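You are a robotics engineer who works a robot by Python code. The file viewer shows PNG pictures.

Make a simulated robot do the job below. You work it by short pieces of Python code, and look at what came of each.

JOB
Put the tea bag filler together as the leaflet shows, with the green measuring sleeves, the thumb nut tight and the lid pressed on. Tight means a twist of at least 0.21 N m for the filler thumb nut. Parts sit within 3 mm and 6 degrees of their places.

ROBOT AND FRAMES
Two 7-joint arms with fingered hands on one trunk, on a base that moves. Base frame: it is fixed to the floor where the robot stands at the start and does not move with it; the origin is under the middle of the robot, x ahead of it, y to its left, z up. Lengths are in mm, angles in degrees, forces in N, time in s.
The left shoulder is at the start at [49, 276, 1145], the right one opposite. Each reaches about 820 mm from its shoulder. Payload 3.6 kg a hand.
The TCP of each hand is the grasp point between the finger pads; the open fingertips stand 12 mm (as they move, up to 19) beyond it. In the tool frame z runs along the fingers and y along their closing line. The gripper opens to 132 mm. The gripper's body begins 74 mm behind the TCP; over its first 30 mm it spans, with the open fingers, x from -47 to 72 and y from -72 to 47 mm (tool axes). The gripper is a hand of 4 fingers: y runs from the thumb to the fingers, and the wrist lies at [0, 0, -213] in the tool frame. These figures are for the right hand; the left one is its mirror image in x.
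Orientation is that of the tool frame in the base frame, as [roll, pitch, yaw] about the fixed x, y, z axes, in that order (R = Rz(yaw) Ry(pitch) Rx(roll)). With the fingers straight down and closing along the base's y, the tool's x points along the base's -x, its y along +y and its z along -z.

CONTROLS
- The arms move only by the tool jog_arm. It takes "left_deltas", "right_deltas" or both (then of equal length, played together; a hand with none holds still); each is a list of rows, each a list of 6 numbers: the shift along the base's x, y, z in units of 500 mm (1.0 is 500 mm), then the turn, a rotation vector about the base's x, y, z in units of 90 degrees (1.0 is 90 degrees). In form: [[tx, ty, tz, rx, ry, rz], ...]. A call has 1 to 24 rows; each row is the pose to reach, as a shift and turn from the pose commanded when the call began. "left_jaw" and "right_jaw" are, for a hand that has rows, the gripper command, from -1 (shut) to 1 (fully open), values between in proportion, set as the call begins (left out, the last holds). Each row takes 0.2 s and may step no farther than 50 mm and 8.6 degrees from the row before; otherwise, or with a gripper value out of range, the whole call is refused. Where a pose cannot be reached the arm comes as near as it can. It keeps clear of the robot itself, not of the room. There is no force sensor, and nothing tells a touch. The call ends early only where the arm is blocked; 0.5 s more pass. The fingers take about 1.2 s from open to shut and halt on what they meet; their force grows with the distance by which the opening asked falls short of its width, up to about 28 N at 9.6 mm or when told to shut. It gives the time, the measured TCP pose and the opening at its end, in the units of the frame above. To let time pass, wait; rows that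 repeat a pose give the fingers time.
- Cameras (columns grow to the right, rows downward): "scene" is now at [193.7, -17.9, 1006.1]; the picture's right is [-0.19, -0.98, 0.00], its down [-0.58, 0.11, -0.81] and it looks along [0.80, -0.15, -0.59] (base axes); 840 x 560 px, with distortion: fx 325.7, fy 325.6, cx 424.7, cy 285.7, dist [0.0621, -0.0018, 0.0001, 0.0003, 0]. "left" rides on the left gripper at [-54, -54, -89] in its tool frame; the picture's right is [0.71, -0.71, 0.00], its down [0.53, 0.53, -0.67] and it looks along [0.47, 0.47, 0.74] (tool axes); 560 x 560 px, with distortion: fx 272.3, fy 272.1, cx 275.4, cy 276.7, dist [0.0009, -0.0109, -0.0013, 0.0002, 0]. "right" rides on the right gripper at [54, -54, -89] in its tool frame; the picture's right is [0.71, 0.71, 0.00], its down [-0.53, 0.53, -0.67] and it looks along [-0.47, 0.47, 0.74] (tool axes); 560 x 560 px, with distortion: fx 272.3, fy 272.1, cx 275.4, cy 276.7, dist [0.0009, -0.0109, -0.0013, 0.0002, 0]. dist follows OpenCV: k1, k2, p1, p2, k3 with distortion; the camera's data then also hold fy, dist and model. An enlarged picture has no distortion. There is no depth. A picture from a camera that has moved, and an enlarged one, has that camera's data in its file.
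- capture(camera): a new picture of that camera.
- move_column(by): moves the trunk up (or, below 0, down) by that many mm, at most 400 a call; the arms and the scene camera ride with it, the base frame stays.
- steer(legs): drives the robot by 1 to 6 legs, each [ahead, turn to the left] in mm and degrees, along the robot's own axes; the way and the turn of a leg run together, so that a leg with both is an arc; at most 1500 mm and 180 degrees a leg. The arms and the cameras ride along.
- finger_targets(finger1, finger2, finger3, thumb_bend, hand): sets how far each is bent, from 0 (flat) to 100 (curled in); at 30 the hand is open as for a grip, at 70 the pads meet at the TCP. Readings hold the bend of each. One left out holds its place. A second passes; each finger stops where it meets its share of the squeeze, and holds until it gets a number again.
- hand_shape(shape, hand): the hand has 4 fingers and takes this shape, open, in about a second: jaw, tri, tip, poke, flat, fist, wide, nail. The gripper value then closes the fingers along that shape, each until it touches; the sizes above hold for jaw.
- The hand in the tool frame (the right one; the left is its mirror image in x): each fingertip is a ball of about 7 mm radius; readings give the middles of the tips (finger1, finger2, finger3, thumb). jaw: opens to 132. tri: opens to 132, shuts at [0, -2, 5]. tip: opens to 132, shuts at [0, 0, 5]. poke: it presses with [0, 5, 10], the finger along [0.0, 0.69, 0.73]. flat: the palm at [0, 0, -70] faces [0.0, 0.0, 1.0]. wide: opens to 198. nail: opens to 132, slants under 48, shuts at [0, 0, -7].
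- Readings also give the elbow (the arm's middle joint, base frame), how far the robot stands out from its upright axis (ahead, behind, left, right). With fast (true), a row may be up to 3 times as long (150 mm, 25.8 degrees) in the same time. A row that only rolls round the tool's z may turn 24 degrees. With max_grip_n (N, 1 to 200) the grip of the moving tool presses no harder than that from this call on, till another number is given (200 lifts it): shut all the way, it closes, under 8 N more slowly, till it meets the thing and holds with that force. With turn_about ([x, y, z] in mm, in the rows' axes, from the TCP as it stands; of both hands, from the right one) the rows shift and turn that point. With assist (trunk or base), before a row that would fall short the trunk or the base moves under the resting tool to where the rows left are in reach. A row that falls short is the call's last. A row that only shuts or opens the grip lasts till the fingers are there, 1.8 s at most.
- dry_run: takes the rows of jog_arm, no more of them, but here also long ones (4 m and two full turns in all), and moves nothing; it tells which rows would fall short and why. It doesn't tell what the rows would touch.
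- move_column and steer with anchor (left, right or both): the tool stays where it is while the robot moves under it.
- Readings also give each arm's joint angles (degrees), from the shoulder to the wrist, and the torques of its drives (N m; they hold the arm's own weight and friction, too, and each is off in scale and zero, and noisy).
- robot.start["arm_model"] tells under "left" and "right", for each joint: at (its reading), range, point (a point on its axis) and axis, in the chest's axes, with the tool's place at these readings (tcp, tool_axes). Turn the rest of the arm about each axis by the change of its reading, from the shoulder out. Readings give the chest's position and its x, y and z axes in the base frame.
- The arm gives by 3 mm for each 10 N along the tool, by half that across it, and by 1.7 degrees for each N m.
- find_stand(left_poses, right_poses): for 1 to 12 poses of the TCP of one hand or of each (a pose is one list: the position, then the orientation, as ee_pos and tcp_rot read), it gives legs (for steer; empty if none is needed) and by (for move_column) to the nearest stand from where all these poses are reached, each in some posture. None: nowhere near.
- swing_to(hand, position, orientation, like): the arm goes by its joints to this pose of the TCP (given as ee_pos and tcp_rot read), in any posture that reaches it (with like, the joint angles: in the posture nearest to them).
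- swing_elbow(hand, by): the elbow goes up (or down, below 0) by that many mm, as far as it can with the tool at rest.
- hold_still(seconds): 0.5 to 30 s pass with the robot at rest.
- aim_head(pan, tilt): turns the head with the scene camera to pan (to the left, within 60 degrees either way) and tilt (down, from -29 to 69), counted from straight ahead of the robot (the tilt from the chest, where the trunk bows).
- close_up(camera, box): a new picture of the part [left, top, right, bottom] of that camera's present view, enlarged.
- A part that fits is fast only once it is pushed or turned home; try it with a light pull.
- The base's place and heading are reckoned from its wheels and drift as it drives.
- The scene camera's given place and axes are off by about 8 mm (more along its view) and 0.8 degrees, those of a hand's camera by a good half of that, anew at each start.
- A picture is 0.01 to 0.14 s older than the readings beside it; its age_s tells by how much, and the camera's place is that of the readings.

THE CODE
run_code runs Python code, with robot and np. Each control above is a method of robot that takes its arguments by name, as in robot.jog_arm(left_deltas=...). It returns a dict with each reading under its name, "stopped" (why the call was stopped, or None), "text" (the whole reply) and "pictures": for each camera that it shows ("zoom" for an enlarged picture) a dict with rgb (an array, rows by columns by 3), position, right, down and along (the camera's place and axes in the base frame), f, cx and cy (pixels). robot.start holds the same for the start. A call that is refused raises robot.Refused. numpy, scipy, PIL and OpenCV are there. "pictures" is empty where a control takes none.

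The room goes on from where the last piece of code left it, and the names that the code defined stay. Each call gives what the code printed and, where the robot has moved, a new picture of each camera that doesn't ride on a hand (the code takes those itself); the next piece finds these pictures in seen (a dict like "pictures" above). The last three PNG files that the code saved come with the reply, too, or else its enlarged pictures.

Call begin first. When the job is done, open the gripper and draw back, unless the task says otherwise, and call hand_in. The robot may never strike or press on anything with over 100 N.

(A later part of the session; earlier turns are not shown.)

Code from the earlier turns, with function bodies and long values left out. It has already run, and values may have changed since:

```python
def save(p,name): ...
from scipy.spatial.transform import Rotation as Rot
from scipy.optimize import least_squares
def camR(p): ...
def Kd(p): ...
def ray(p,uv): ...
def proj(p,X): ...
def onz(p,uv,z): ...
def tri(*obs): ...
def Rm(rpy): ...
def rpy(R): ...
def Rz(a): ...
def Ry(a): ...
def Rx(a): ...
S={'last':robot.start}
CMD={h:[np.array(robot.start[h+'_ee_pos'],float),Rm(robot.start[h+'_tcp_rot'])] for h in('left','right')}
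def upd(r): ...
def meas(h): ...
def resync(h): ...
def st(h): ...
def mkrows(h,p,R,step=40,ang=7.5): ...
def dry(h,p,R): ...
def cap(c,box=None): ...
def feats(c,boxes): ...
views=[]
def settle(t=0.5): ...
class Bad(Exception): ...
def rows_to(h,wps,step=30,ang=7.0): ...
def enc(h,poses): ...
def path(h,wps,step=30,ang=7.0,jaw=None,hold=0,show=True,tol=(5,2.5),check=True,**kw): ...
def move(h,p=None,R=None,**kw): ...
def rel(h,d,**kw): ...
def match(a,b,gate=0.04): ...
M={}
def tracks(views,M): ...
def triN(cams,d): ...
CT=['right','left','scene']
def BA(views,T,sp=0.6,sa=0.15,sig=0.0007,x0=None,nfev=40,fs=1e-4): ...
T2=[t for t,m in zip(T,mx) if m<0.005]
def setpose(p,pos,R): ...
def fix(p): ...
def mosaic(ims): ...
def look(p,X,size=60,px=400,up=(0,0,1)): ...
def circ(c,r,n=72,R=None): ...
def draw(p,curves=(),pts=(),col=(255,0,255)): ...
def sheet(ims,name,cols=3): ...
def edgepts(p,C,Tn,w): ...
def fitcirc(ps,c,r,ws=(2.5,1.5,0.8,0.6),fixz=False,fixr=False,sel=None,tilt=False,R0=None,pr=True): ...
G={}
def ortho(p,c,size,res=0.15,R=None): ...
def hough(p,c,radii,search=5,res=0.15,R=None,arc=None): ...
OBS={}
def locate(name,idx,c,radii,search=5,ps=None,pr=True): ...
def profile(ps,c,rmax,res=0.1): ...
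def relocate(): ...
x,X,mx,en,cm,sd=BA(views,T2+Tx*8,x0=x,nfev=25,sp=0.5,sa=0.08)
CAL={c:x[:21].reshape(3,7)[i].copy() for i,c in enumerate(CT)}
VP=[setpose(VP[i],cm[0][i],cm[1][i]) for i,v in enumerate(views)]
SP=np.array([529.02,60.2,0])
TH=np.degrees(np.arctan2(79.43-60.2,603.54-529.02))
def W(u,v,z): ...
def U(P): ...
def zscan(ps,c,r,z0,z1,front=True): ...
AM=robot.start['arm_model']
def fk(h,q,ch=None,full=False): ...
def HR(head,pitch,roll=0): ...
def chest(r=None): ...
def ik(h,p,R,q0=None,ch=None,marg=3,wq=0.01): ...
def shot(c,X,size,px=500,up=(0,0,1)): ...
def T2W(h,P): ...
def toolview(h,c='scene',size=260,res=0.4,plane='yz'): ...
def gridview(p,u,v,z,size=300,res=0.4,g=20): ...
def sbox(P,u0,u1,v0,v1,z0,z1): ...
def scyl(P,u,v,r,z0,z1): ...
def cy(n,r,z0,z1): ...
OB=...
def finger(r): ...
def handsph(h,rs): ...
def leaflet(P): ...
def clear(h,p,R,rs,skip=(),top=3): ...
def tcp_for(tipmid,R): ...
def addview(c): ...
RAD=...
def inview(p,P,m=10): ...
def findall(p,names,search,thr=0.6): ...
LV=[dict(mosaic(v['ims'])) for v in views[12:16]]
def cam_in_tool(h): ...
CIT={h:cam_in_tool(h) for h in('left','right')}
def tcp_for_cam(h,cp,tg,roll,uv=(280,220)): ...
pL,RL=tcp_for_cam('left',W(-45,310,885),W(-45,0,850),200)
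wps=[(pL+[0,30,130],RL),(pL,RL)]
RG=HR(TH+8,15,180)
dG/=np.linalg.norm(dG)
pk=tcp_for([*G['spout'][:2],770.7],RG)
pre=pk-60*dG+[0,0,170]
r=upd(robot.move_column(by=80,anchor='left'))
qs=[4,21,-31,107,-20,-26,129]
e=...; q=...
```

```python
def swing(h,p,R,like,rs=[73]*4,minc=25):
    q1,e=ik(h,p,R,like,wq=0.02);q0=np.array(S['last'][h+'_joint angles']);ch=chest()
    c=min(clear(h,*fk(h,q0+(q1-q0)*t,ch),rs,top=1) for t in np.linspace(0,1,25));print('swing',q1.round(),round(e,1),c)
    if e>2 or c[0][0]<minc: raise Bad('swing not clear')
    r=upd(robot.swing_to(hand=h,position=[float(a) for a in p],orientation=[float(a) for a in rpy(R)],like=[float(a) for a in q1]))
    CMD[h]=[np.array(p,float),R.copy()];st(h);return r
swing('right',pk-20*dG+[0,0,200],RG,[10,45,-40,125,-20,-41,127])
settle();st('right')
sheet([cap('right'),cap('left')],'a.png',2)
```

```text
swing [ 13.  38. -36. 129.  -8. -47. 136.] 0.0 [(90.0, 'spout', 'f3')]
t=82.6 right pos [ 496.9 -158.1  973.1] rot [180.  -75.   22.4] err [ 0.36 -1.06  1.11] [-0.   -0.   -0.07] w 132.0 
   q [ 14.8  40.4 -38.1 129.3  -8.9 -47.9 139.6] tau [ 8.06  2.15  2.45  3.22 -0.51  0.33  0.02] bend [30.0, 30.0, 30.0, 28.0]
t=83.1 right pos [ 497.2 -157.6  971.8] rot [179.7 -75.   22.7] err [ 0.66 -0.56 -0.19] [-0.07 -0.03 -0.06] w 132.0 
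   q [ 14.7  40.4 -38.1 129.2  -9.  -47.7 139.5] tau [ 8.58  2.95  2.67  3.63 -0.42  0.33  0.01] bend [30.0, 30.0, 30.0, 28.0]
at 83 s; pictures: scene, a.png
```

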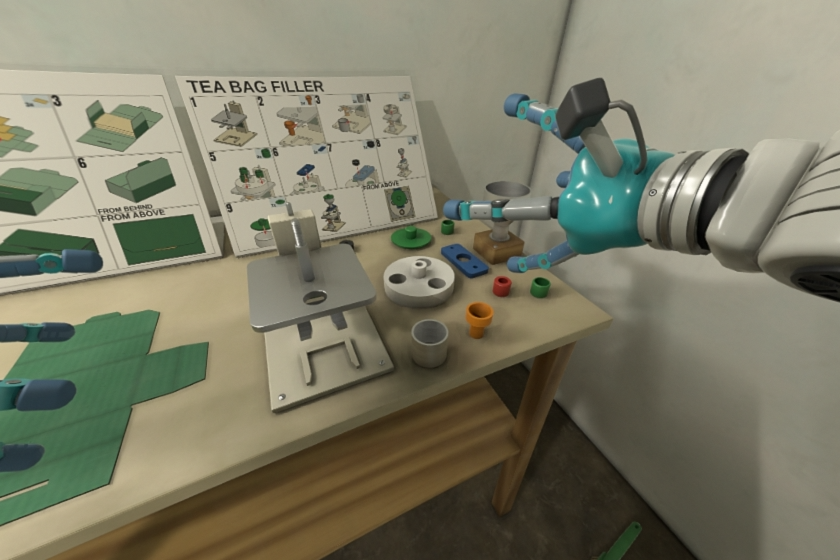

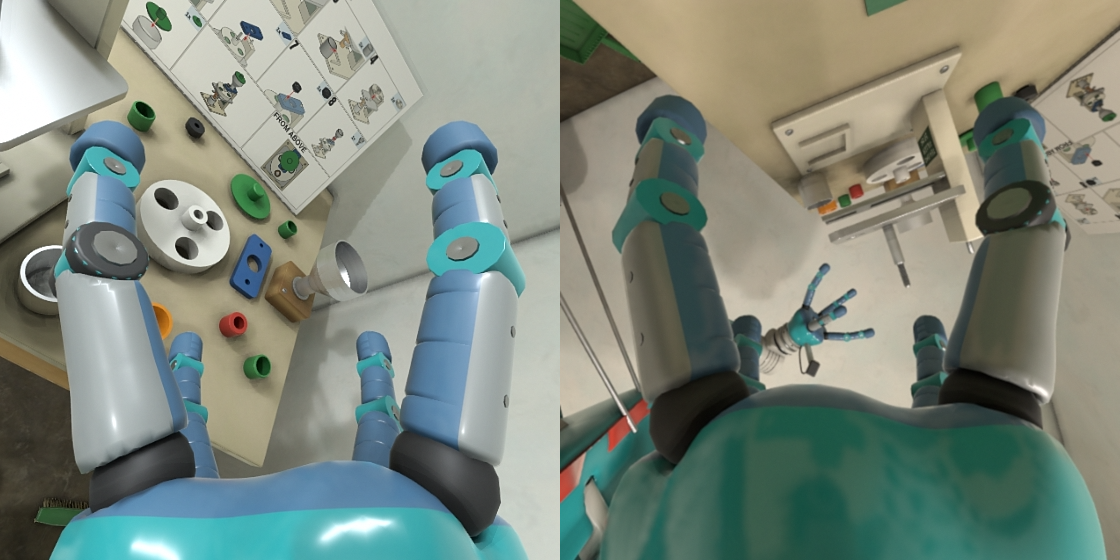

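```python
def fingers(h,f1=None,f2=None,f3=None,th=None,wait=0.5):
    a={k:float(v) for k,v in zip(['finger1','finger2','finger3','thumb_bend'],[f1,f2,f3,th]) if v is not None}
    r=upd(robot.finger_targets(hand=h,**a))
    if wait: r=settle(wait)
    print('tips',r[h+'_fingertips'],'bend',r[h+'_bend']);return r
def tipsr(h): return [float(np.hypot(a[0],a[1])) for a in S['last'][h+'_fingertips']]
def pclear(h,wps,rs=None,skip=(),step=5):
    rs=rs or tipsr(h);best={}
    for p,R in rows_to(h,wps,step,3):
        for d,k,n in clear(h,p,R,rs,skip,top=4):
            if k not in best or d<best[k][0]: best[k]=(d,k,n)
    return sorted(best.values())[:4]
def safe(h,wps,minc=3,skip=(),rs=None,**kw):
    c=pclear(h,wps,rs,skip);print('clear',c)
    if c[0][0]<minc: raise Bad('not clear')
    return path(h,wps,**kw)
def trim(h,p,R=None,n=2,tol=0.6,**kw):
    "bring the measured pose to p,R"
    for i in range(n):
        settle();pm,Rr=meas(h);e=np.array(p)-pm
        dR=np.eye(3) if R is None else R@Rr.T;ea=np.degrees(Rot.from_matrix(dR).magnitude())
        if np.linalg.norm(e)<tol and ea<0.3: break
        if np.linalg.norm(e)>6 or ea>3: raise Bad('trim too large %s %s'%(e,ea))
        move(h,CMD[h][0]+e*0.9,(dR if ea>0.3 else np.eye(3))@CMD[h][1],show=False,check=False,tol=(8,4),**kw)
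    else: settle()
    pm,Rr=meas(h);print('trimmed: off',pm-np.array(p),None if R is None else Rot.from_matrix(Rr@R.T).as_rotvec(degrees=True),'cmd-meas',CMD[h][0]-pm)
move('right',max_grip_n=15,show=False)
fingers('right',0,53,0,53)
safe('right',[(pk-55*dG+[0,0,130],RG),(pk-55*dG+[0,0,15],RG)],minc=8,step=20)
settle();st('right')
sheet([cap('right'),shot('scene',pk-20*dG,260,560)],'a.png',2)
```

```text
tips [[97.9, -0.3, -12.4], [-0.5, 41.8, 7.8], [-97.1, 0.1, -10.4], [-0.1, -43.2, 9.2]] bend [0.0, 48.0, 5.0, 53.0]
clear [(17.0, 'table', 'f2'), (37.1, 'cup', 'th'), (43.3, 'spout', 'f2'), (51.3, 'spoutstem', 'f2')]
t=87.9 right pos [ 463.2 -169.5  788.7] rot [179.3 -74.9  23. ] err [-0.99  0.92  1.71] [-0.21  0.02 -0.15] w 90.7 
   q [ -5.8  22.9 -31.4 101.1 -34.8 -11.7 141.8] tau [ 4.56  1.55  0.85  5.32 -0.07  0.22  0.07] bend [0.0, 53.0, 5.0, 53.0]
t=88.4 right pos [ 463.  -169.6  788.7] rot [179.3 -74.8  23. ] err [-1.19  0.82  1.71] [-0.25  0.11 -0.15] w 90.7 
   q [ -5.8  22.9 -31.4 101.2 -34.8 -11.8 141.8] tau [ 4.11  1.13  1.04  4.72 -0.14  0.26  0.08] bend [0.0, 53.0, 5.0, 53.0]
at 88 s; pictures: scene, a.png
```

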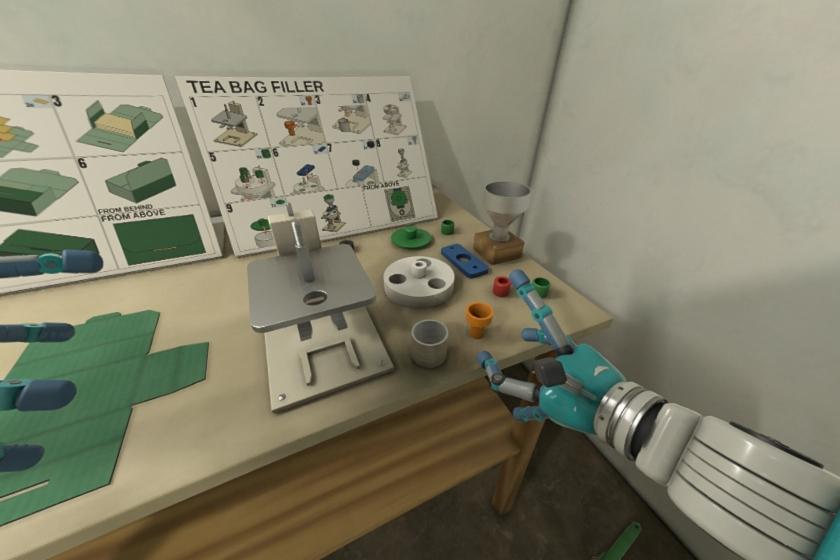

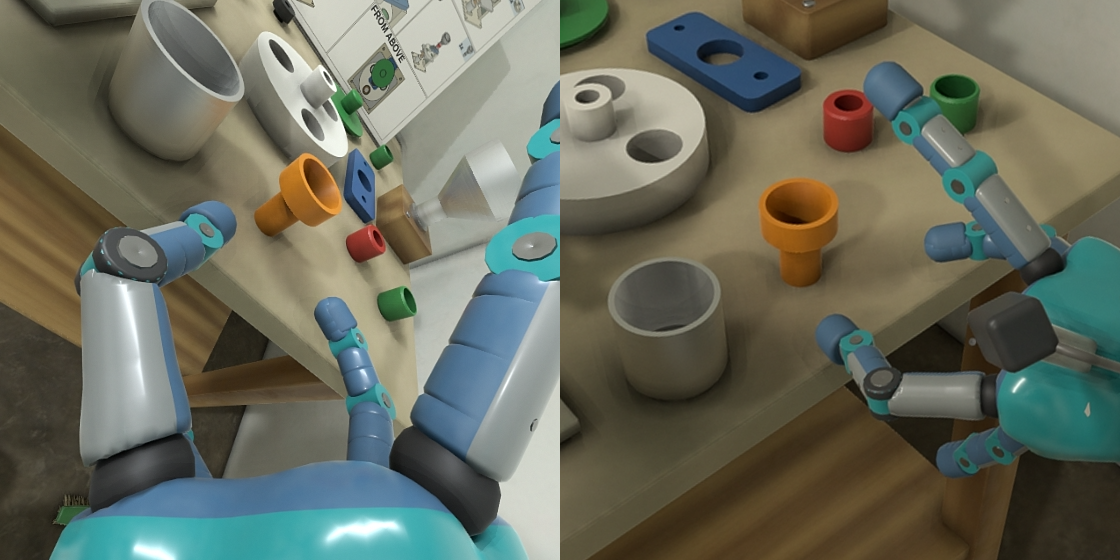

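```python
print(S['last']['right_fingertips'])
def seen_at(c,n,P=None,radii=None,search=4,size=None,R=None):
    P=G[n] if P is None else np.array(P,float);radii=radii or RAD[n]
    z=shot(c,P,size or 2*max(radii)+2*search+14)['src'];Q,s=hough(z,P,radii,search,R=R);return Q,s,z
for n in ['spout','cup','hub','g1']:
    try: Q,s,z=seen_at('right',n);print(n,Q-G[n],round(s,2))
    except Exception as e: print(n,e)
safe('right',[(pk-20*dG+[0,0,5],RG)],minc=3,step=15)
trim('right',pk-20*dG+[0,0,5],RG)
Q,s,z=seen_at('right','spout');print(Q-G['spout'],s)
sheet([cap('right'),shot('scene',pk,160,560)],'a.png',2)
```

```text
[[97.9, -0.3, -12.4], [0.3, 34.4, 4.8], [-97.1, 0.1, -10.4], [-0.4, -34.9, 5.1]]
spout [-0.64 -2.27  0.  ] 0.93
cup [-0.7  -2.12  0.  ] 0.96
hub [ 0.42 -2.09  0.  ] 0.97
g1 [-0.58 -2.69  0.  ] 0.93
clear [(7.0, 'table', 'th'), (17.6, 'cup', 'th'), (19.1, 'spout', 'f2'), (22.2, 'spoutstem', 'f2')]
t=89.5 right pos [ 495.8 -157.7  777.6] rot [179.5 -75.   23. ] err [-0.74 -0.66  0.61] [-0.12 -0.05  0.05] w 90.7 
   q [ -0.6  19.1 -30.7  93.6 -34.3 -10.2 140.9] tau [ 6.01  0.98  0.67  4.84 -0.11  0.22  0.01] bend [0.0, 53.0, 5.0, 53.0]
trimmed: off [ 1.06  0.74 -0.29] [-0.18  0.03 -0.05] cmd-meas [-1.54 -0.37 -0.08]
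[-3.2  -1.34  0.  ] 0.8165305852890015
at 92 s; pictures: scene, a.png
```

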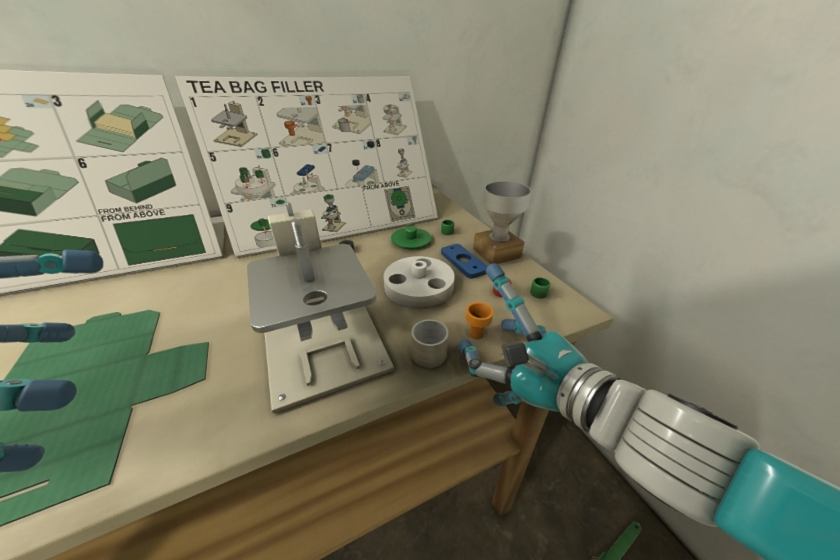

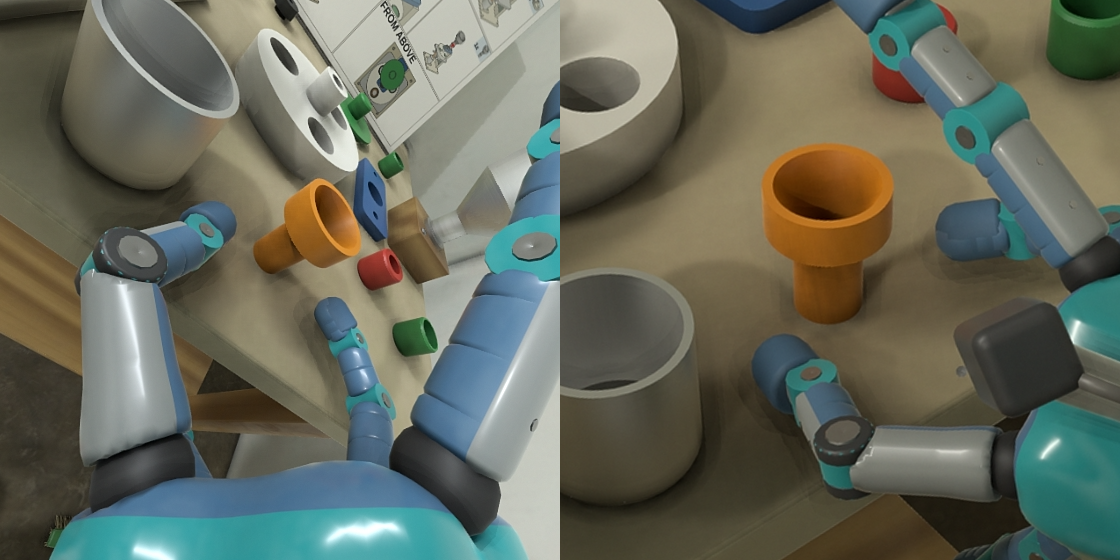

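```python
def localize(c,names,search=6,thr=0.55,sa=0.15,pr=True,sp=3.0):
    obs=[];p0=fix(cap(c))
    for n in names:
        if not inview(p0,G[n],5): continue
        try: Q,s,z=seen_at(c,n,search=search)
        except Exception as e: continue
        if s>thr: v=Q-z['position'];obs.append((n,v/np.linalg.norm(v),s))
    o=p0['position']
    def f(x):
        R=Rot.from_rotvec(x[3:],degrees=True).as_matrix();out=[]
        for n,v,s in obs:
            d=G[n]-(o+x[:3]);out+=list(np.cross(d,R@v)/(0.08+0.0003*np.linalg.norm(d)))
        return np.r_[out,x[:3]/sp,x[3:]/sa]
    s=least_squares(f,np.zeros(6),loss='soft_l1',f_scale=2);x=s.x;R=Rot.from_rotvec(x[3:],degrees=True).as_matrix()
    sd=np.sqrt(np.diag(np.linalg.inv(s.jac.T@s.jac)))
    res={n:round(float(np.linalg.norm(np.cross(G[n]-o-x[:3],R@v))),2) for n,v,_ in obs}
    if c=='scene':
        if pr: print('loc',c,x,sd,res)
        return o,x
    tp,Rt=meas(c);tt=o+x[:3]+R@(tp-o)
    if pr: print('loc',c,'true-read',tt-tp,x[3:],'sd',sd[:3],res)
    return tt,R@Rt
tt,Rt=localize('right',['spout','cup','hub','g1','g3','rh1','rh2','rh3','bridge','lid']);print(tt-(pk-20*dG+[0,0,5]))
localize('scene',['spout','cup','hub','g1','g3','rh1','rh3','bridge','lid','deckhole'])
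```

```text
loc right true-read [1.3  1.65 0.81] [-0.04 -0.14  0.04] sd [0.16 0.18 0.17] {'spout': 0.02, 'cup': 0.08, 'g1': 0.08, 'rh1': 0.07, 'rh3': 0.1, 'bridge': 0.11}
[2.37 2.39 0.52]
loc scene [ 0.05  0.25  0.25 -0.01 -0.01 -0.  ] [0.39 0.43 0.47 0.06 0.05 0.04] {'spout': 0.08, 'cup': 0.08, 'hub': 0.11, 'g1': 0.09, 'g3': 0.07, 'rh1': 0.05, 'rh3': 0.06, 'bridge': 0.05, 'lid': 0.14, 'deckhole': 0.04}
at 92 s; pictures: 371_zoom.png, 373_zoom.png, 375_zoom.png
```

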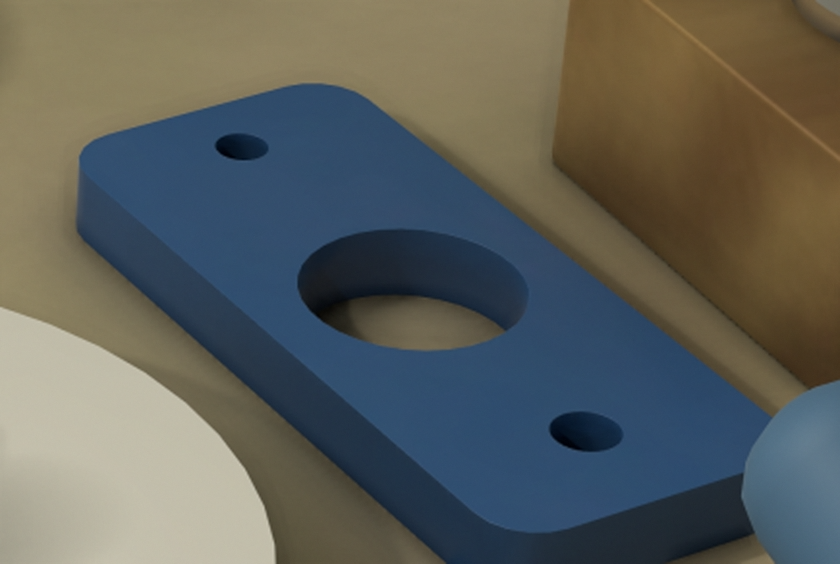

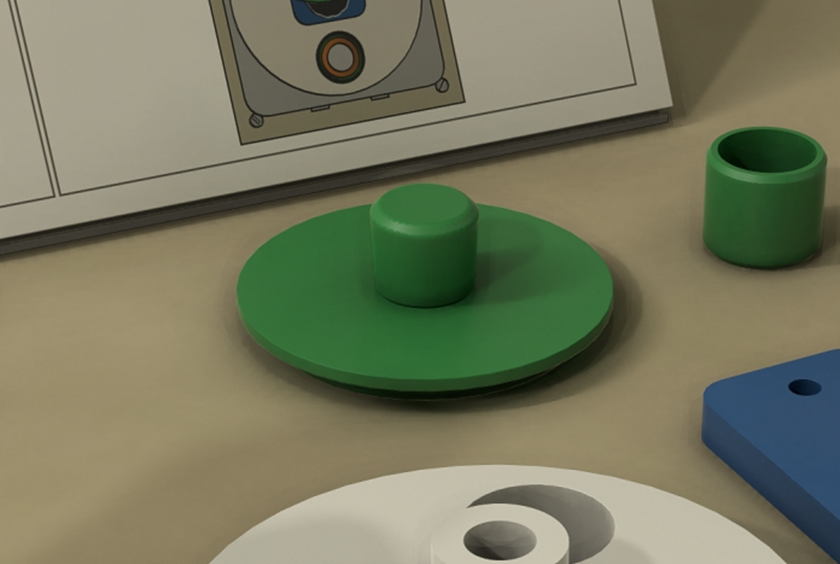

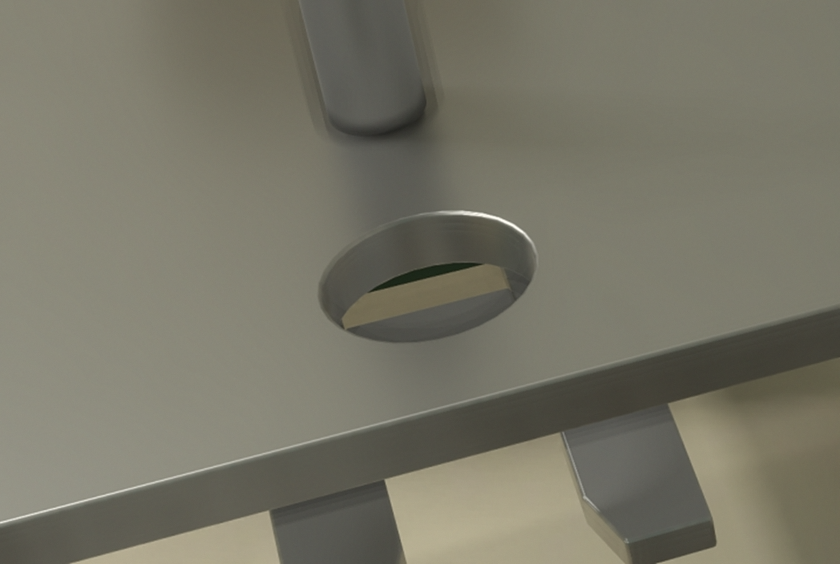

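```python
def ballcurve(p,C,r):
    a=C-p['position'];a/=np.linalg.norm(a);e1=np.cross(a,[0,0,1]);e1/=np.linalg.norm(e1);e2=np.cross(a,e1)
    return circ(C,r,48,np.c_[e1,e2,a])
tips=np.array([[97.9,0,-12],[0,34.6,5],[-97,0,-10.5],[0,-34.6,5]])@Rt.T+tt
ims=[]
for c in['scene','right']:
    for i in(0,1,3):
        try:
            q=shot(c,tips[i],40,400);ims.append(draw(q,[ballcurve(q,tips[i],7),ballcurve(q,tips[i],9)],[tips[i]]))
        except Exception as e: ims.append(np.zeros((400,400,3),np.uint8))
sheet(ims,'a.png',3)
```

```text
at 92 s; pictures: a.png
```

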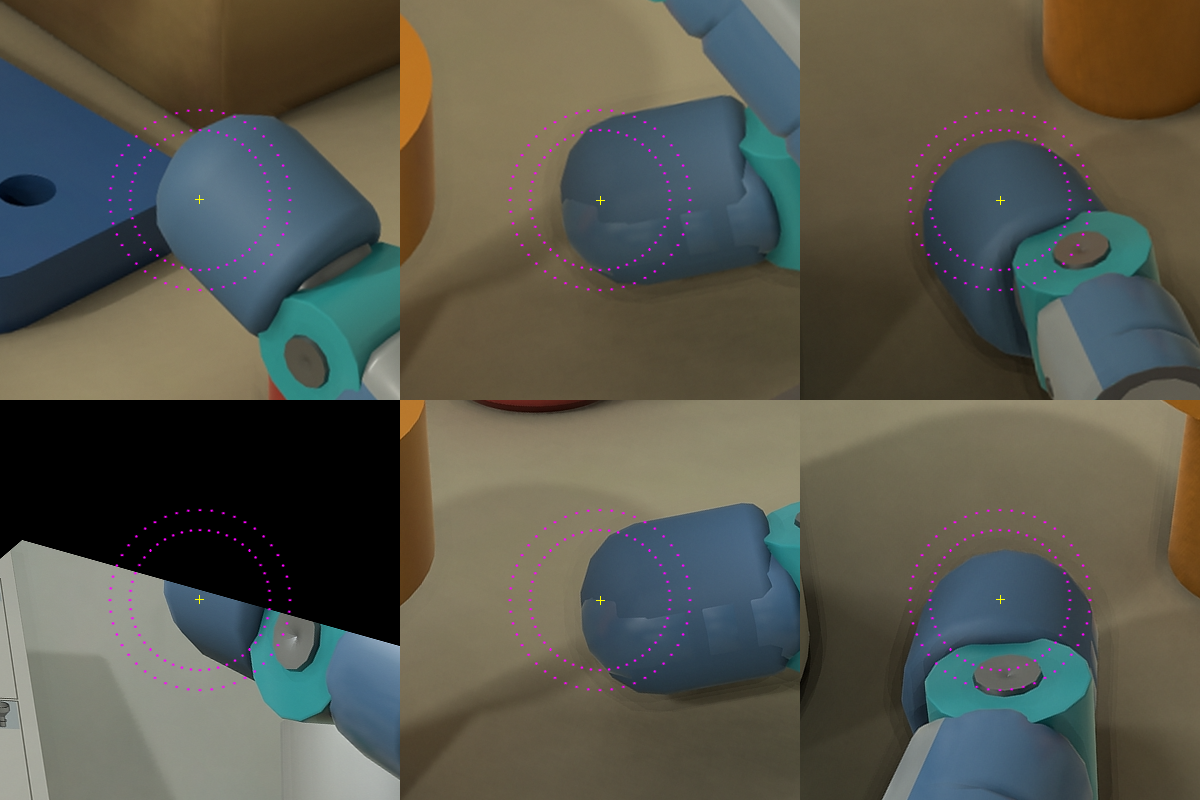

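```python
del views[12:]
M={k:v for k,v in M.items() if max(k)<12}
def addview2(c):
    v=addview(c);VP.append(fix(mosaic(v['ims'])));return v
addview2('right')
safe('right',[(pk-55*dG+[0,0,15],RG),(pk-55*dG+[0,0,90],RG)],minc=3,step=20);settle();addview2('right')
R2=HR(TH+25,10,165)
safe('right',[(pk-55*dG+[0,0,150],RG),(pk+[-20,-30,150],R2)],minc=10,step=20);settle();addview2('right')
addview2('scene')
al=list(range(len(views)))
def rebuild():
    global x,X,cm,CAL,VP,T2
    for n in ['cup','spout','hub','g1','g2','g3','rh1','rh2','rh3','b1','b2','bridge','deckhole','lid']:
        o={}
        for i,p in enumerate(VP):
            if not inview(p,G[n],30): continue
            P,s=hough(p,G[n],RAD[n],5)
            if s>0.8: d=(P-p['position'])@camR(p);o[i]=d[:2]/d[2]
        OBS[n]=o
    Tx=[OBS[n] for n in ['cup','spout','hub','g1','g2','g3','rh1','rh2','rh3','b1','b2','bridge','deckhole','lid']]
    T=tracks(views,M)
    x1,X,mx,en,cm,sd=BA(views,T+Tx*8,x0=x,sig=0.003,nfev=10,sp=0.5,sa=0.08)
    T2=[t for t,m in zip(T,mx) if m<0.004];print(mx[-len(Tx):]*1000)
    x,X,mx,en,cm,sd=BA(views,T2+Tx*8,x0=x1,nfev=25,sp=0.5,sa=0.08)
    print(x[:21].reshape(3,7));print(sd[:21].reshape(3,7));print(x[21:].reshape(-1,6),np.median(en)*950)
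    return X[-len(Tx):]
Gold={k:np.array(v) for k,v in G.items()}
Xc=rebuild()
for n,P in zip(['cup','spout','hub','g1','g2','g3','rh1','rh2','rh3','b1','b2','bridge','deckhole','lid'],Xc): print(n,P,P-Gold[n],len(OBS[n]))
save(cap('right'),'a.png')
```

```text
view 12 [49, 59, 89, 70, 18, 5, 0, 0, 68, 67, 50, 140]
clear [(8.0, 'table', 'th'), (19.9, 'cup', 'th'), (20.4, 'spout', 'f2'), (24.3, 'spoutstem', 'f2')]
t=93.2 right pos [ 464.4 -170.4  862.5] rot [179.3 -74.9  23.1] err [0.21 0.02 0.51] [-0.21  0.02 -0.05] w 90.7 
   q [ -0.5  34.1 -37.6 116.8 -26.6 -27.9 143.6] tau [ 5.29  1.86  1.84  4.09 -0.32  0.32  0.04] bend [0.0, 53.0, 5.0, 53.0]
view 13 [102, 111, 133, 156, 60, 6, 0, 0, 142, 147, 93, 278, 143]
clear [(35.4, 'table', 'f3'), (54.5, 'spout', 'f3'), (68.2, 'spoutstem', 'f3'), (72.2, 'cup', 'th')]
t=95.5 right pos [ 494.5 -180.6  923.1] rot [124.7 -71.9  96.3] err [-0.52 -1.2   1.11] [-0.15  0.12  0.19] w 90.7 
   q [ 13.2  52.2 -41.4 115.  -14.9 -10.2 136.3] tau [ 9.22  4.36  3.13  3.36 -0.1   0.2   0.06] bend [0.0, 53.0, 5.0, 53.0]
view 14 [253, 256, 185, 231, 139, 15, 2, 3, 403, 373, 213, 499, 72, 234]
view 15 [245, 238, 167, 250, 152, 16, 1, 0, 347, 294, 174, 1006, 52, 177, 423]
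[1.29 1.39 0.73 1.16 1.11 0.65 0.67 0.48 1.42 1.43 0.36 0.51 1.4  0.34]
[[-3.19 -5.38 -0.92  0.2   0.33  0.08  0.  ]
 [-0.    0.    0.    0.    0.   -0.    0.  ]
 [-7.03 -8.27  7.37 -0.68 -0.08 -0.72  0.  ]]
[[0.21 0.28 0.52 0.03 0.03 0.05 0.  ]
 [6.   6.   6.   0.8  0.8  0.8  0.  ]
 [0.51 0.51 0.87 0.07 0.07 0.08 0.  ]]
[[ 0.4   0.3  -0.07 -0.   -0.1   0.02]
 [ 0.15  0.4  -0.81 -0.05 -0.04 -0.04]
 [ 1.09 -1.08 -0.07  0.07 -0.04 -0.09]
 [-0.51 -0.04 -0.08 -0.    0.1  -0.  ]
 [-0.13 -0.29  0.59 -0.03  0.01  0.07]
 [ 0.46  0.71 -0.48  0.03  0.    0.01]
 [-0.03 -0.76  0.94 -0.07  0.06  0.03]
 [-0.74 -0.33  0.39 -0.01  0.12  0.01]
 [-0.57  0.63 -0.5  -0.07 -0.    0.01]
 [ 0.18  0.09 -0.32 -0.05 -0.02 -0.01]
 [ 0.19 -0.52 -0.26  0.02  0.05 -0.09]
 [ 0.03  0.02 -0.11 -0.   -0.    0.  ]
 [ 0.37  0.32 -0.17 -0.   -0.08  0.01]
 [-0.73 -0.27  0.26  0.01  0.01  0.1 ]
 [-0.22  0.81  0.55  0.02 -0.03 -0.05]
 [ 0.06  0.01  0.13 -0.    0.01  0.  ]] 0.1702640853158358
cup [492.76 -74.72 801.89] [ 0.06 -0.51 -1.  ] 11
spout [ 519.52 -148.    803.93] [ 0.04 -0.44 -1.03] 12
hub [644.63 -86.35 803.96] [-0.02 -0.47 -1.14] 12
g1 [ 593.61 -277.56  783.75] [-0.   -0.37 -1.15] 10
g2 [701.25  60.3  783.69] [-0.15 -0.76 -0.88] 10
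g3 [ 829.46 -179.5   783.7 ] [-0.05 -0.46 -1.24] 10
rh1 [ 616.05 -109.9   783.83] [-0.01 -0.47 -1.07] 15
rh2 [679.32 -99.26 783.9 ] [-0.04 -0.49 -1.09] 11
rh3 [638.44 -49.75 783.87] [-0.03 -0.52 -1.08] 15
b1 [ 672.38 -192.92  769.83] [-0.04 -0.41 -1.12] 16
b2 [ 745.52 -168.4   769.81] [-0.01 -0.41 -1.19] 13
bridge [ 707.47 -181.16  769.75] [-0.03 -0.46 -1.14] 13
deckhole [493.26  50.41 871.71] [ 0.13 -0.51 -1.12] 5
lid [804.41 -95.96 768.79] [-0.09 -0.46 -1.13] 9
at 96 s; pictures: scene, a.png
```

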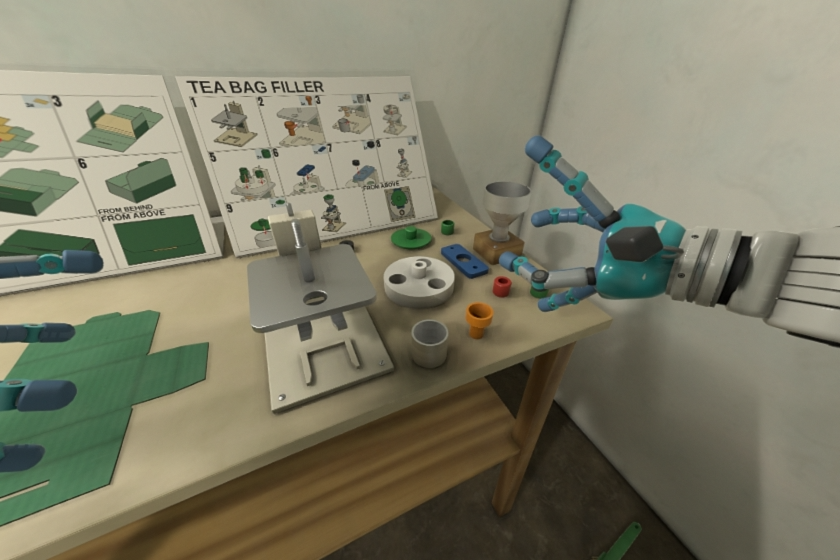

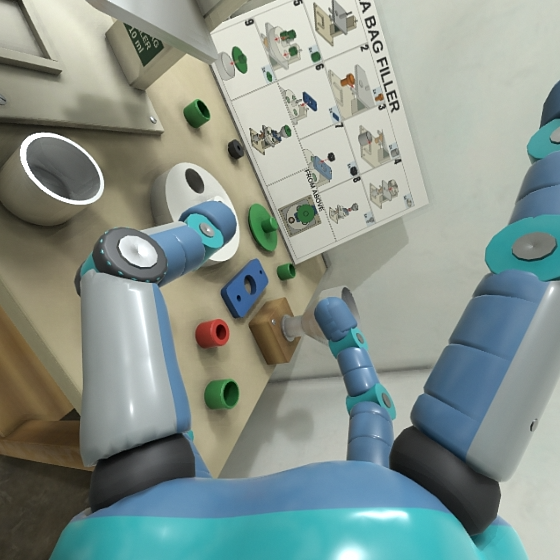

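```python
sh=np.array([0,-0.48,-1.1])
for n in G: G[n]=Gold[n]+sh
for n,P in zip(['cup','spout','hub','g1','g2','g3','rh1','rh2','rh3','b1','b2','bridge','deckhole','lid'],Xc): G[n]=P.copy()
SP=SP+sh+[0.1,0,0];G['spindle']=W(0,0,946.2);G['pin']=W(77,0,934.4);RAD['pin']=[2.0]
for i,c in enumerate(CT):
    if c!='left': CAL[c]=x[:21].reshape(3,7)[i].copy()
VP=[setpose(VP[i],cm[0][i],cm[1][i]) for i in range(len(views))]
ob=[findall(fix(p),list(RAD),3) for p in LV]
def f(c):
    out=[]
    for p,o in zip(LV,ob):
        R=camR(p);pos=p['position']+R@c[:3];R=R@Rot.from_rotvec(c[3:6],degrees=True).as_matrix()
        for n,v in o.items(): d=(G[n]-pos)@R;out+=list(d[:2]-v[0]*d[2])
    return np.array(out)
s=least_squares(f,CAL['left'][:6],loss='cauchy',f_scale=1.0);CAL['left'][:6]=s.x;print(s.x)
CIT={h:cam_in_tool(h) for h in('left','right')};print(CIT['right'][0],CIT['left'][0])
def at(n,z): a=U(G[n]);return W(a[0],a[1],z)
pk=tcp_for(at('spout',770.7),RG)
safe('right',[(pk-55*dG+[0,0,150],RG),(pk-55*dG+[0,0,15],RG),(pk-20*dG+[0,0,5],RG)],minc=3,step=20);settle()
NM=['spout','cup','hub','g1','g3','rh1','rh2','rh3','bridge','lid']
tt,Rt=localize('right',NM);off=CMD['right'][0]-tt;print('cmd-true',off)
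safe('right',[(pk+off+[0,0,1],RG)],minc=1,skip=('spoutstem',),step=8);settle()
tt,Rt=localize('right',NM);print('true-target',tt-pk,'spout in tool',(at('spout',770.7)-tt)@Rt)
sheet([cap('right'),shot('scene',pk,160,560)],'a.png',2)
```

```text
[-2.68  5.49 -2.69  0.69  0.33 -0.  ]
[ 53.17 -58.93 -86.03] [-52.69 -51.13 -94.62]
clear [(7.0, 'table', 'th'), (17.6, 'cup', 'th'), (19.1, 'spout', 'f2'), (22.2, 'spoutstem', 'f2')]
t=99.0 right pos [ 497.5 -157.2  775.4] rot [-179.6  -74.9   22.1] err [ 0.92  0.29 -0.49] [0.06 0.13 0.02] w 90.7 
   q [ -0.4  19.  -30.8  93.1 -34.7  -9.8 141.5] tau [ 6.75  1.32  0.45  5.   -0.05  0.24  0.03] bend [0.0, 53.0, 5.0, 53.0]
loc right true-read [-0.03  0.96  0.11] [0.09 0.   0.06] sd [0.15 0.15 0.14] {'spout': 0.01, 'cup': 0.03, 'hub': 0.04, 'g1': 0.04, 'g3': 0.03, 'rh1': 0.03, 'rh2': 0.07, 'rh3': 0.03, 'bridge': 0.12}
cmd-true [-0.49 -1.14  0.39]
clear [(3.4, 'table', 'th'), (9.6, 'cup', 'th'), (17.0, 'spout', 'th'), (61.3, 'red', 'f2')]
t=100.5 right pos [ 514.8 -149.6  773.3] rot [-179.5  -74.9   22. ] err [0.23 1.39 1.02] [0.08 0.14 0.01] w 90.7 
   q [  2.5  17.6 -30.5  89.5 -34.   -9.3 141.1] tau [ 7.29  1.09  0.42  4.79 -0.03  0.23  0.04] bend [0.0, 53.0, 5.0, 53.0]
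loc right true-read [ 0.62  0.25 -0.38] [-0.    0.05  0.03] sd [0.15 0.14 0.15] {'spout': 0.03, 'cup': 0.02, 'hub': 0.05, 'g3': 0.06, 'rh1': 0.04, 'rh2': 0.11, 'rh3': 0.03, 'bridge': 0.09}
true-target [0.16 0.3  2.03] spout in tool [-2.    0.22  5.28]
at 101 s; pictures: scene, a.png
```

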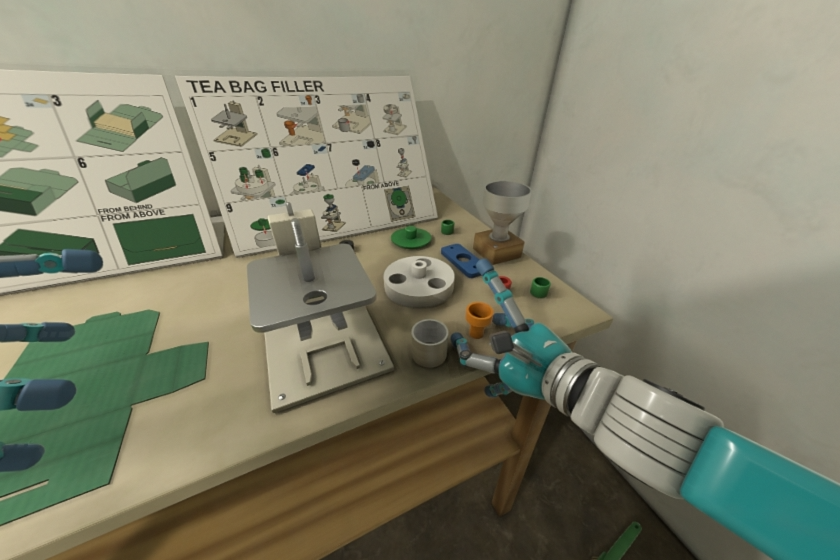

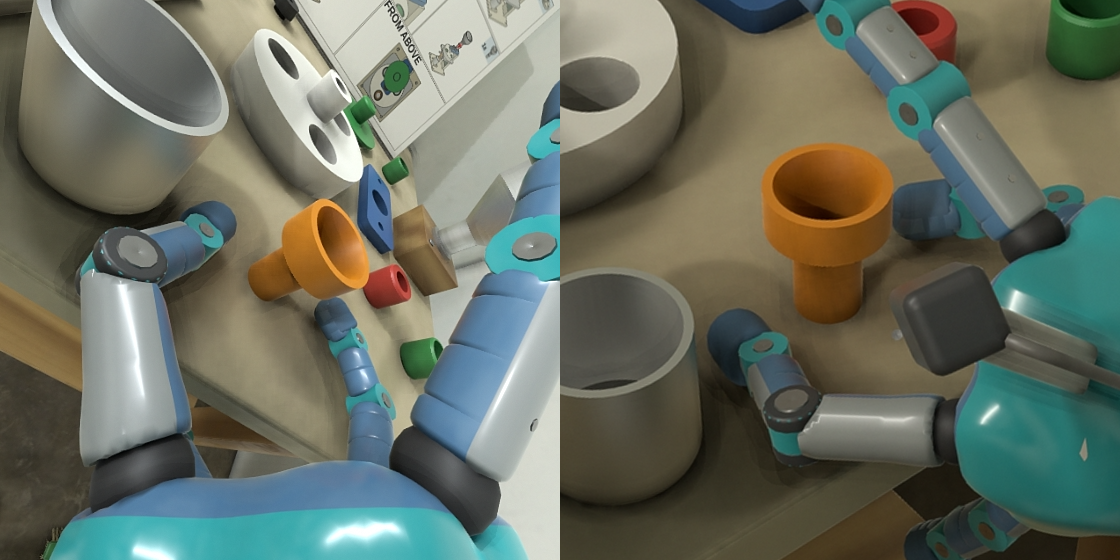

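```python
rel('right',[0,0,-1.7],show=False);settle()
fingers('right',f2=61,th=61,wait=1)
tt,Rt=localize('right',NM);print('true-target',tt-pk,'spout in tool',(at('spout',770.7)-tt)@Rt)
a=cap('right')
fingers('right',f2=72,th=72,wait=1.5)
print(S['last']['right_width'])
tt,Rt=localize('right',NM[1:]);Q,s,z=seen_at('right','spout');print(Q-G['spout'],s)
sheet([a,cap('right'),shot('scene',pk,100,560)],'a.png',3)
```

```text
tips [[97.9, -0.3, -12.4], [-0.5, 22.1, 5.4], [-97.1, 0.1, -10.4], [0.4, -22.2, 5.1]] bend [0.0, 61.0, 5.0, 61.0]
loc right true-read [-0.8  -0.62 -0.11] [0.06 0.02 0.  ] sd [0.15 0.14 0.15] {'spout': 0.02, 'cup': 0.03, 'hub': 0.05, 'g3': 0.02, 'rh1': 0.04, 'rh2': 0.08, 'rh3': 0.03, 'bridge': 0.1}
true-target [-2.46 -0.98 -0.8 ] spout in tool [1.48 0.04 7.34]
tips [[97.9, -0.3, -12.4], [-0.5, 28.5, 11.2], [-97.1, 0.1, -10.4], [-0.5, 2.4, 0.4]] bend [0.0, 55.0, 5.0, 76.0]
83.9
loc right true-read [-0.82 -0.66 -0.16] [ 0.07  0.01 -0.  ] sd [0.27 0.29 0.28] {'cup': 0.01, 'hub': 0.03, 'g3': 0.01, 'rh1': 0.02, 'rh2': 0.08, 'rh3': 0.03, 'bridge': 0.08}
[-4.05  4.05  0.  ] 0.10909991711378098
at 107 s; pictures: scene, a.png
```

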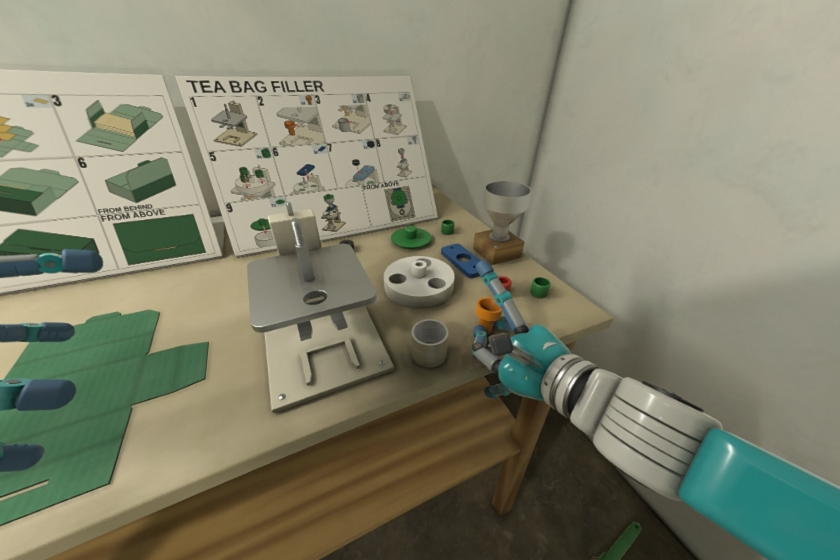

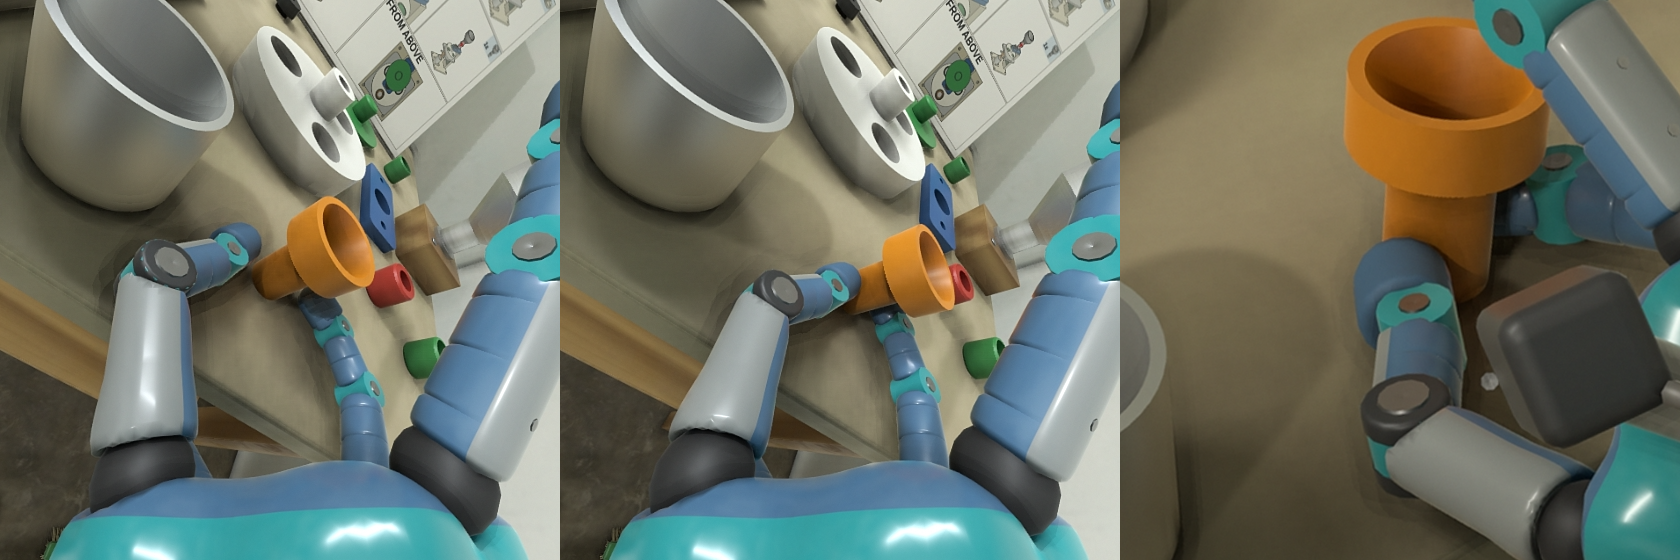

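```python
def find3(ps,c,radii,search=8,R=None,n=3):
    c=np.array(c,float)
    for it in range(n):
        o=[(p,)+hough(p,c,radii,search if it==0 else 2.5,R=R) for p in ps]
        c,e=tri(*[(p,proj(p,P)[0]) for p,P,s in o])
    return c,e,[round(s,2) for _,_,s in o]
c0=G['spout']+15*RG[:,1]
zs=[shot('scene',c0,80)['src'],shot('right',c0,80)['src']]
c,e,sc=find3(zs,c0,[15,18]);print(c,c-G['spout'],e,sc,(c-tt)@Rt)
ims=[]
for z in zs+[shot('left',c0-[0,0,15],90)['src']]:
    q=look(z,c-[0,0,15],90,500);ims.append(draw(q,[circ(c,18),circ(c-[0,0,14],18),circ(c-[0,0,44],10)]))
sheet(ims,'a.png',3)
```

```text
[ 532.07 -166.62  801.53] [ 12.55 -18.63  -2.39] [0.84 0.84] [0.43, 0.36] [33.3  22.12  3.69]
at 107 s; pictures: a.png
```

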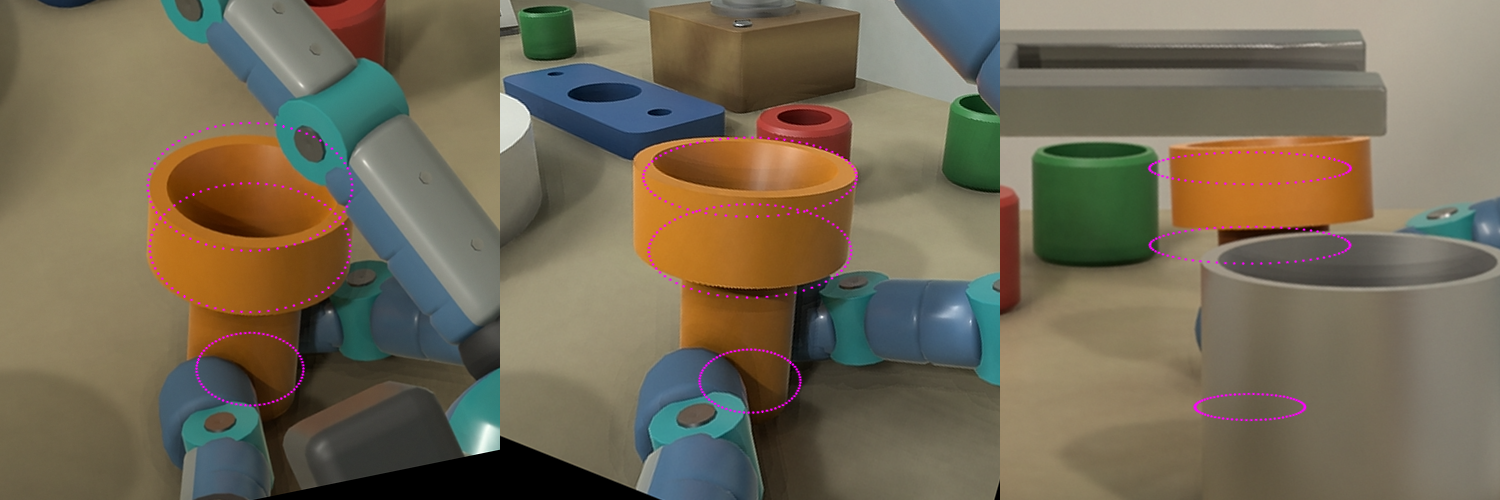

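```python
for b in [70,67,63]:
    fingers('right',th=b,wait=0.5)
fingers('right',f2=47,wait=1)
zs=[shot('scene',c0,80)['src'],shot('right',c0,80)['src']]
c,e,sc=find3(zs,c0,[15,18]);print(c,c-G['spout'],e,sc,(c-tt)@Rt)
ims=[]
for z in zs+[shot('left',c0-[0,0,15],90)['src']]:
    q=look(z,c-[0,0,15],90,500);ims.append(draw(q,[circ(c,18),circ(c-[0,0,14],18),circ(c-[0,0,44],10)]))
sheet(ims,'a.png',3)
```

```text
tips [[97.9, -0.3, -12.4], [-0.5, 28.5, 11.2], [-97.1, 0.1, -10.4], [0.0, -6.8, 4.7]] bend [0.0, 55.0, 5.0, 70.0]
tips [[97.9, -0.3, -12.4], [-0.5, 28.5, 11.2], [-97.1, 0.1, -10.4], [-0.5, -11.8, 5.0]] bend [0.0, 55.0, 5.0, 67.0]
tips [[97.9, -0.3, -12.4], [-0.5, 28.5, 11.2], [-97.1, 0.1, -10.4], [-0.3, -17.7, 5.2]] bend [0.0, 55.0, 5.0, 63.0]
tips [[97.9, -0.3, -12.4], [0.7, 45.0, 5.2], [-97.1, 0.1, -10.4], [-0.3, -17.7, 5.2]] bend [0.0, 47.0, 5.0, 63.0]
[ 524.22 -155.76  805.49] [ 4.7  -7.76  1.56] [0.44 0.44] [0.9, 0.76] [36.3   9.07 -0.32]
at 113 s; pictures: scene, a.png
```

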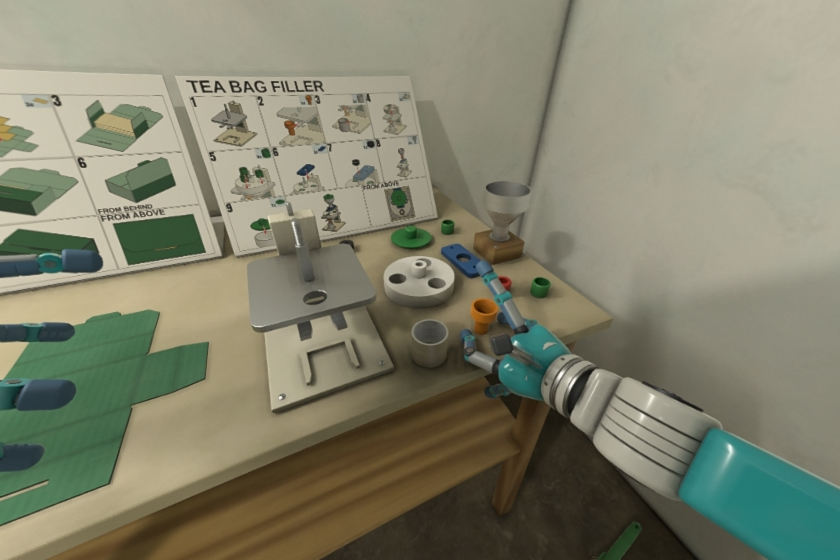

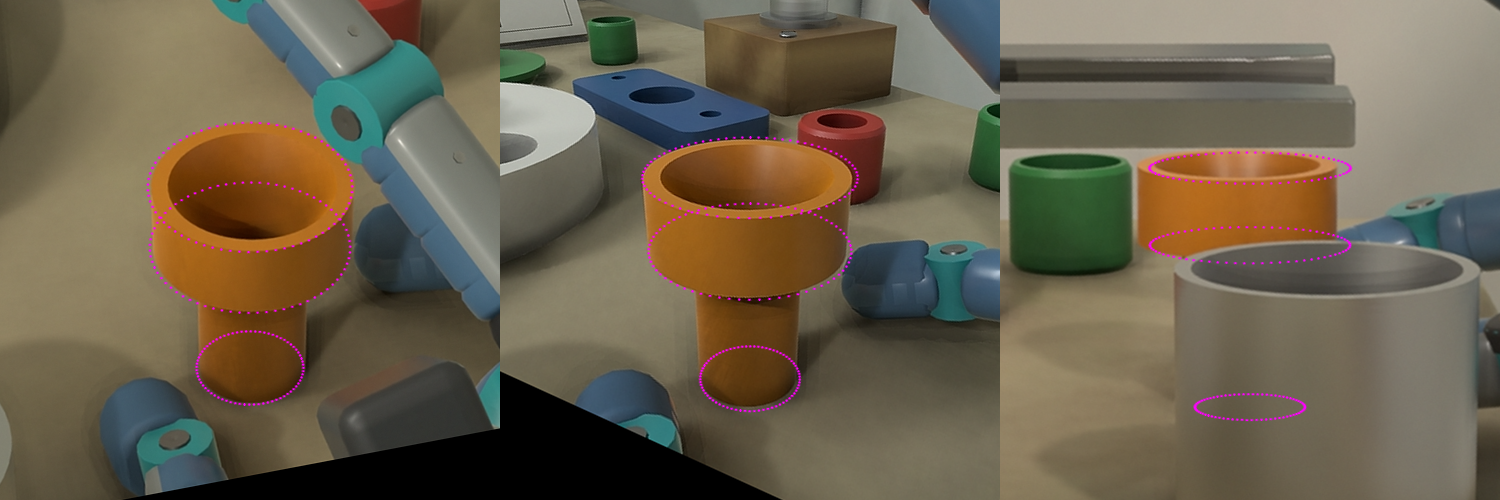

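```python
Q1,s1=hough(zs[0],[c[0],c[1],G['spout'][2]],[15,18],6);print(Q1,s1)
G['spout']=Q1
for k in ['spout','spoutstem']: a=U(Q1);OB[k]=('c',a[0],a[1])+OB[k][3:]
LOG=[]
def loc(h,names,**kw):
    tt,Rt=localize(h,names,**kw);LOG.append((h,CMD[h][0].copy(),meas(h)[0],tt,np.array(S['last'][h+'_joint angles'])));return tt,Rt
fingers('right',f2=52,th=54,wait=0.5)
pk=tcp_for(at('spout',771),RG)
for it in range(4):
    tt,Rt=loc('right',NM,pr=False);e=pk-tt;print('err',e,'tool',e@Rt,'cmd-true',CMD['right'][0]-tt,'read-true',meas('right')[0]-tt)
    if np.linalg.norm(e)<0.8: break
    rel('right',e*(0.8 if it else 1),show=False,max_grip_n=28);settle()
save(cap('right'),'a.png')
```

```text
[ 525.94 -157.01  803.93] 0.9032937288284302
tips [[97.9, -0.3, -12.4], [-0.2, 38.0, 4.9], [-97.1, 0.1, -10.4], [0.1, -33.0, 5.1]] bend [0.0, 52.0, 5.0, 54.0]
err [ 8.98 -8.02  1.19] tool [ 2.53 10.86  4.69] cmd-true [ 2.07 -0.16  0.58] read-true [0.9  0.63 0.2 ]
err [-1.46 -1.13 -0.47] tool [-0.92  0.48 -1.6 ] cmd-true [ 0.6  -1.29  0.11] read-true [ 0.36 -1.18 -0.06]
err [-3.89  0.65  3.16] tool [ 2.18 -2.11 -4.05] cmd-true [-3.   -0.41  3.36] read-true [-3.17 -1.    3.26]
err [ 0.81  0.69 -2.57] tool [-2.22 -0.32  1.65] cmd-true [-1.41  0.15  0.15] read-true [-0.07 -0.66  0.33]
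at 119 s; pictures: scene, a.png
```

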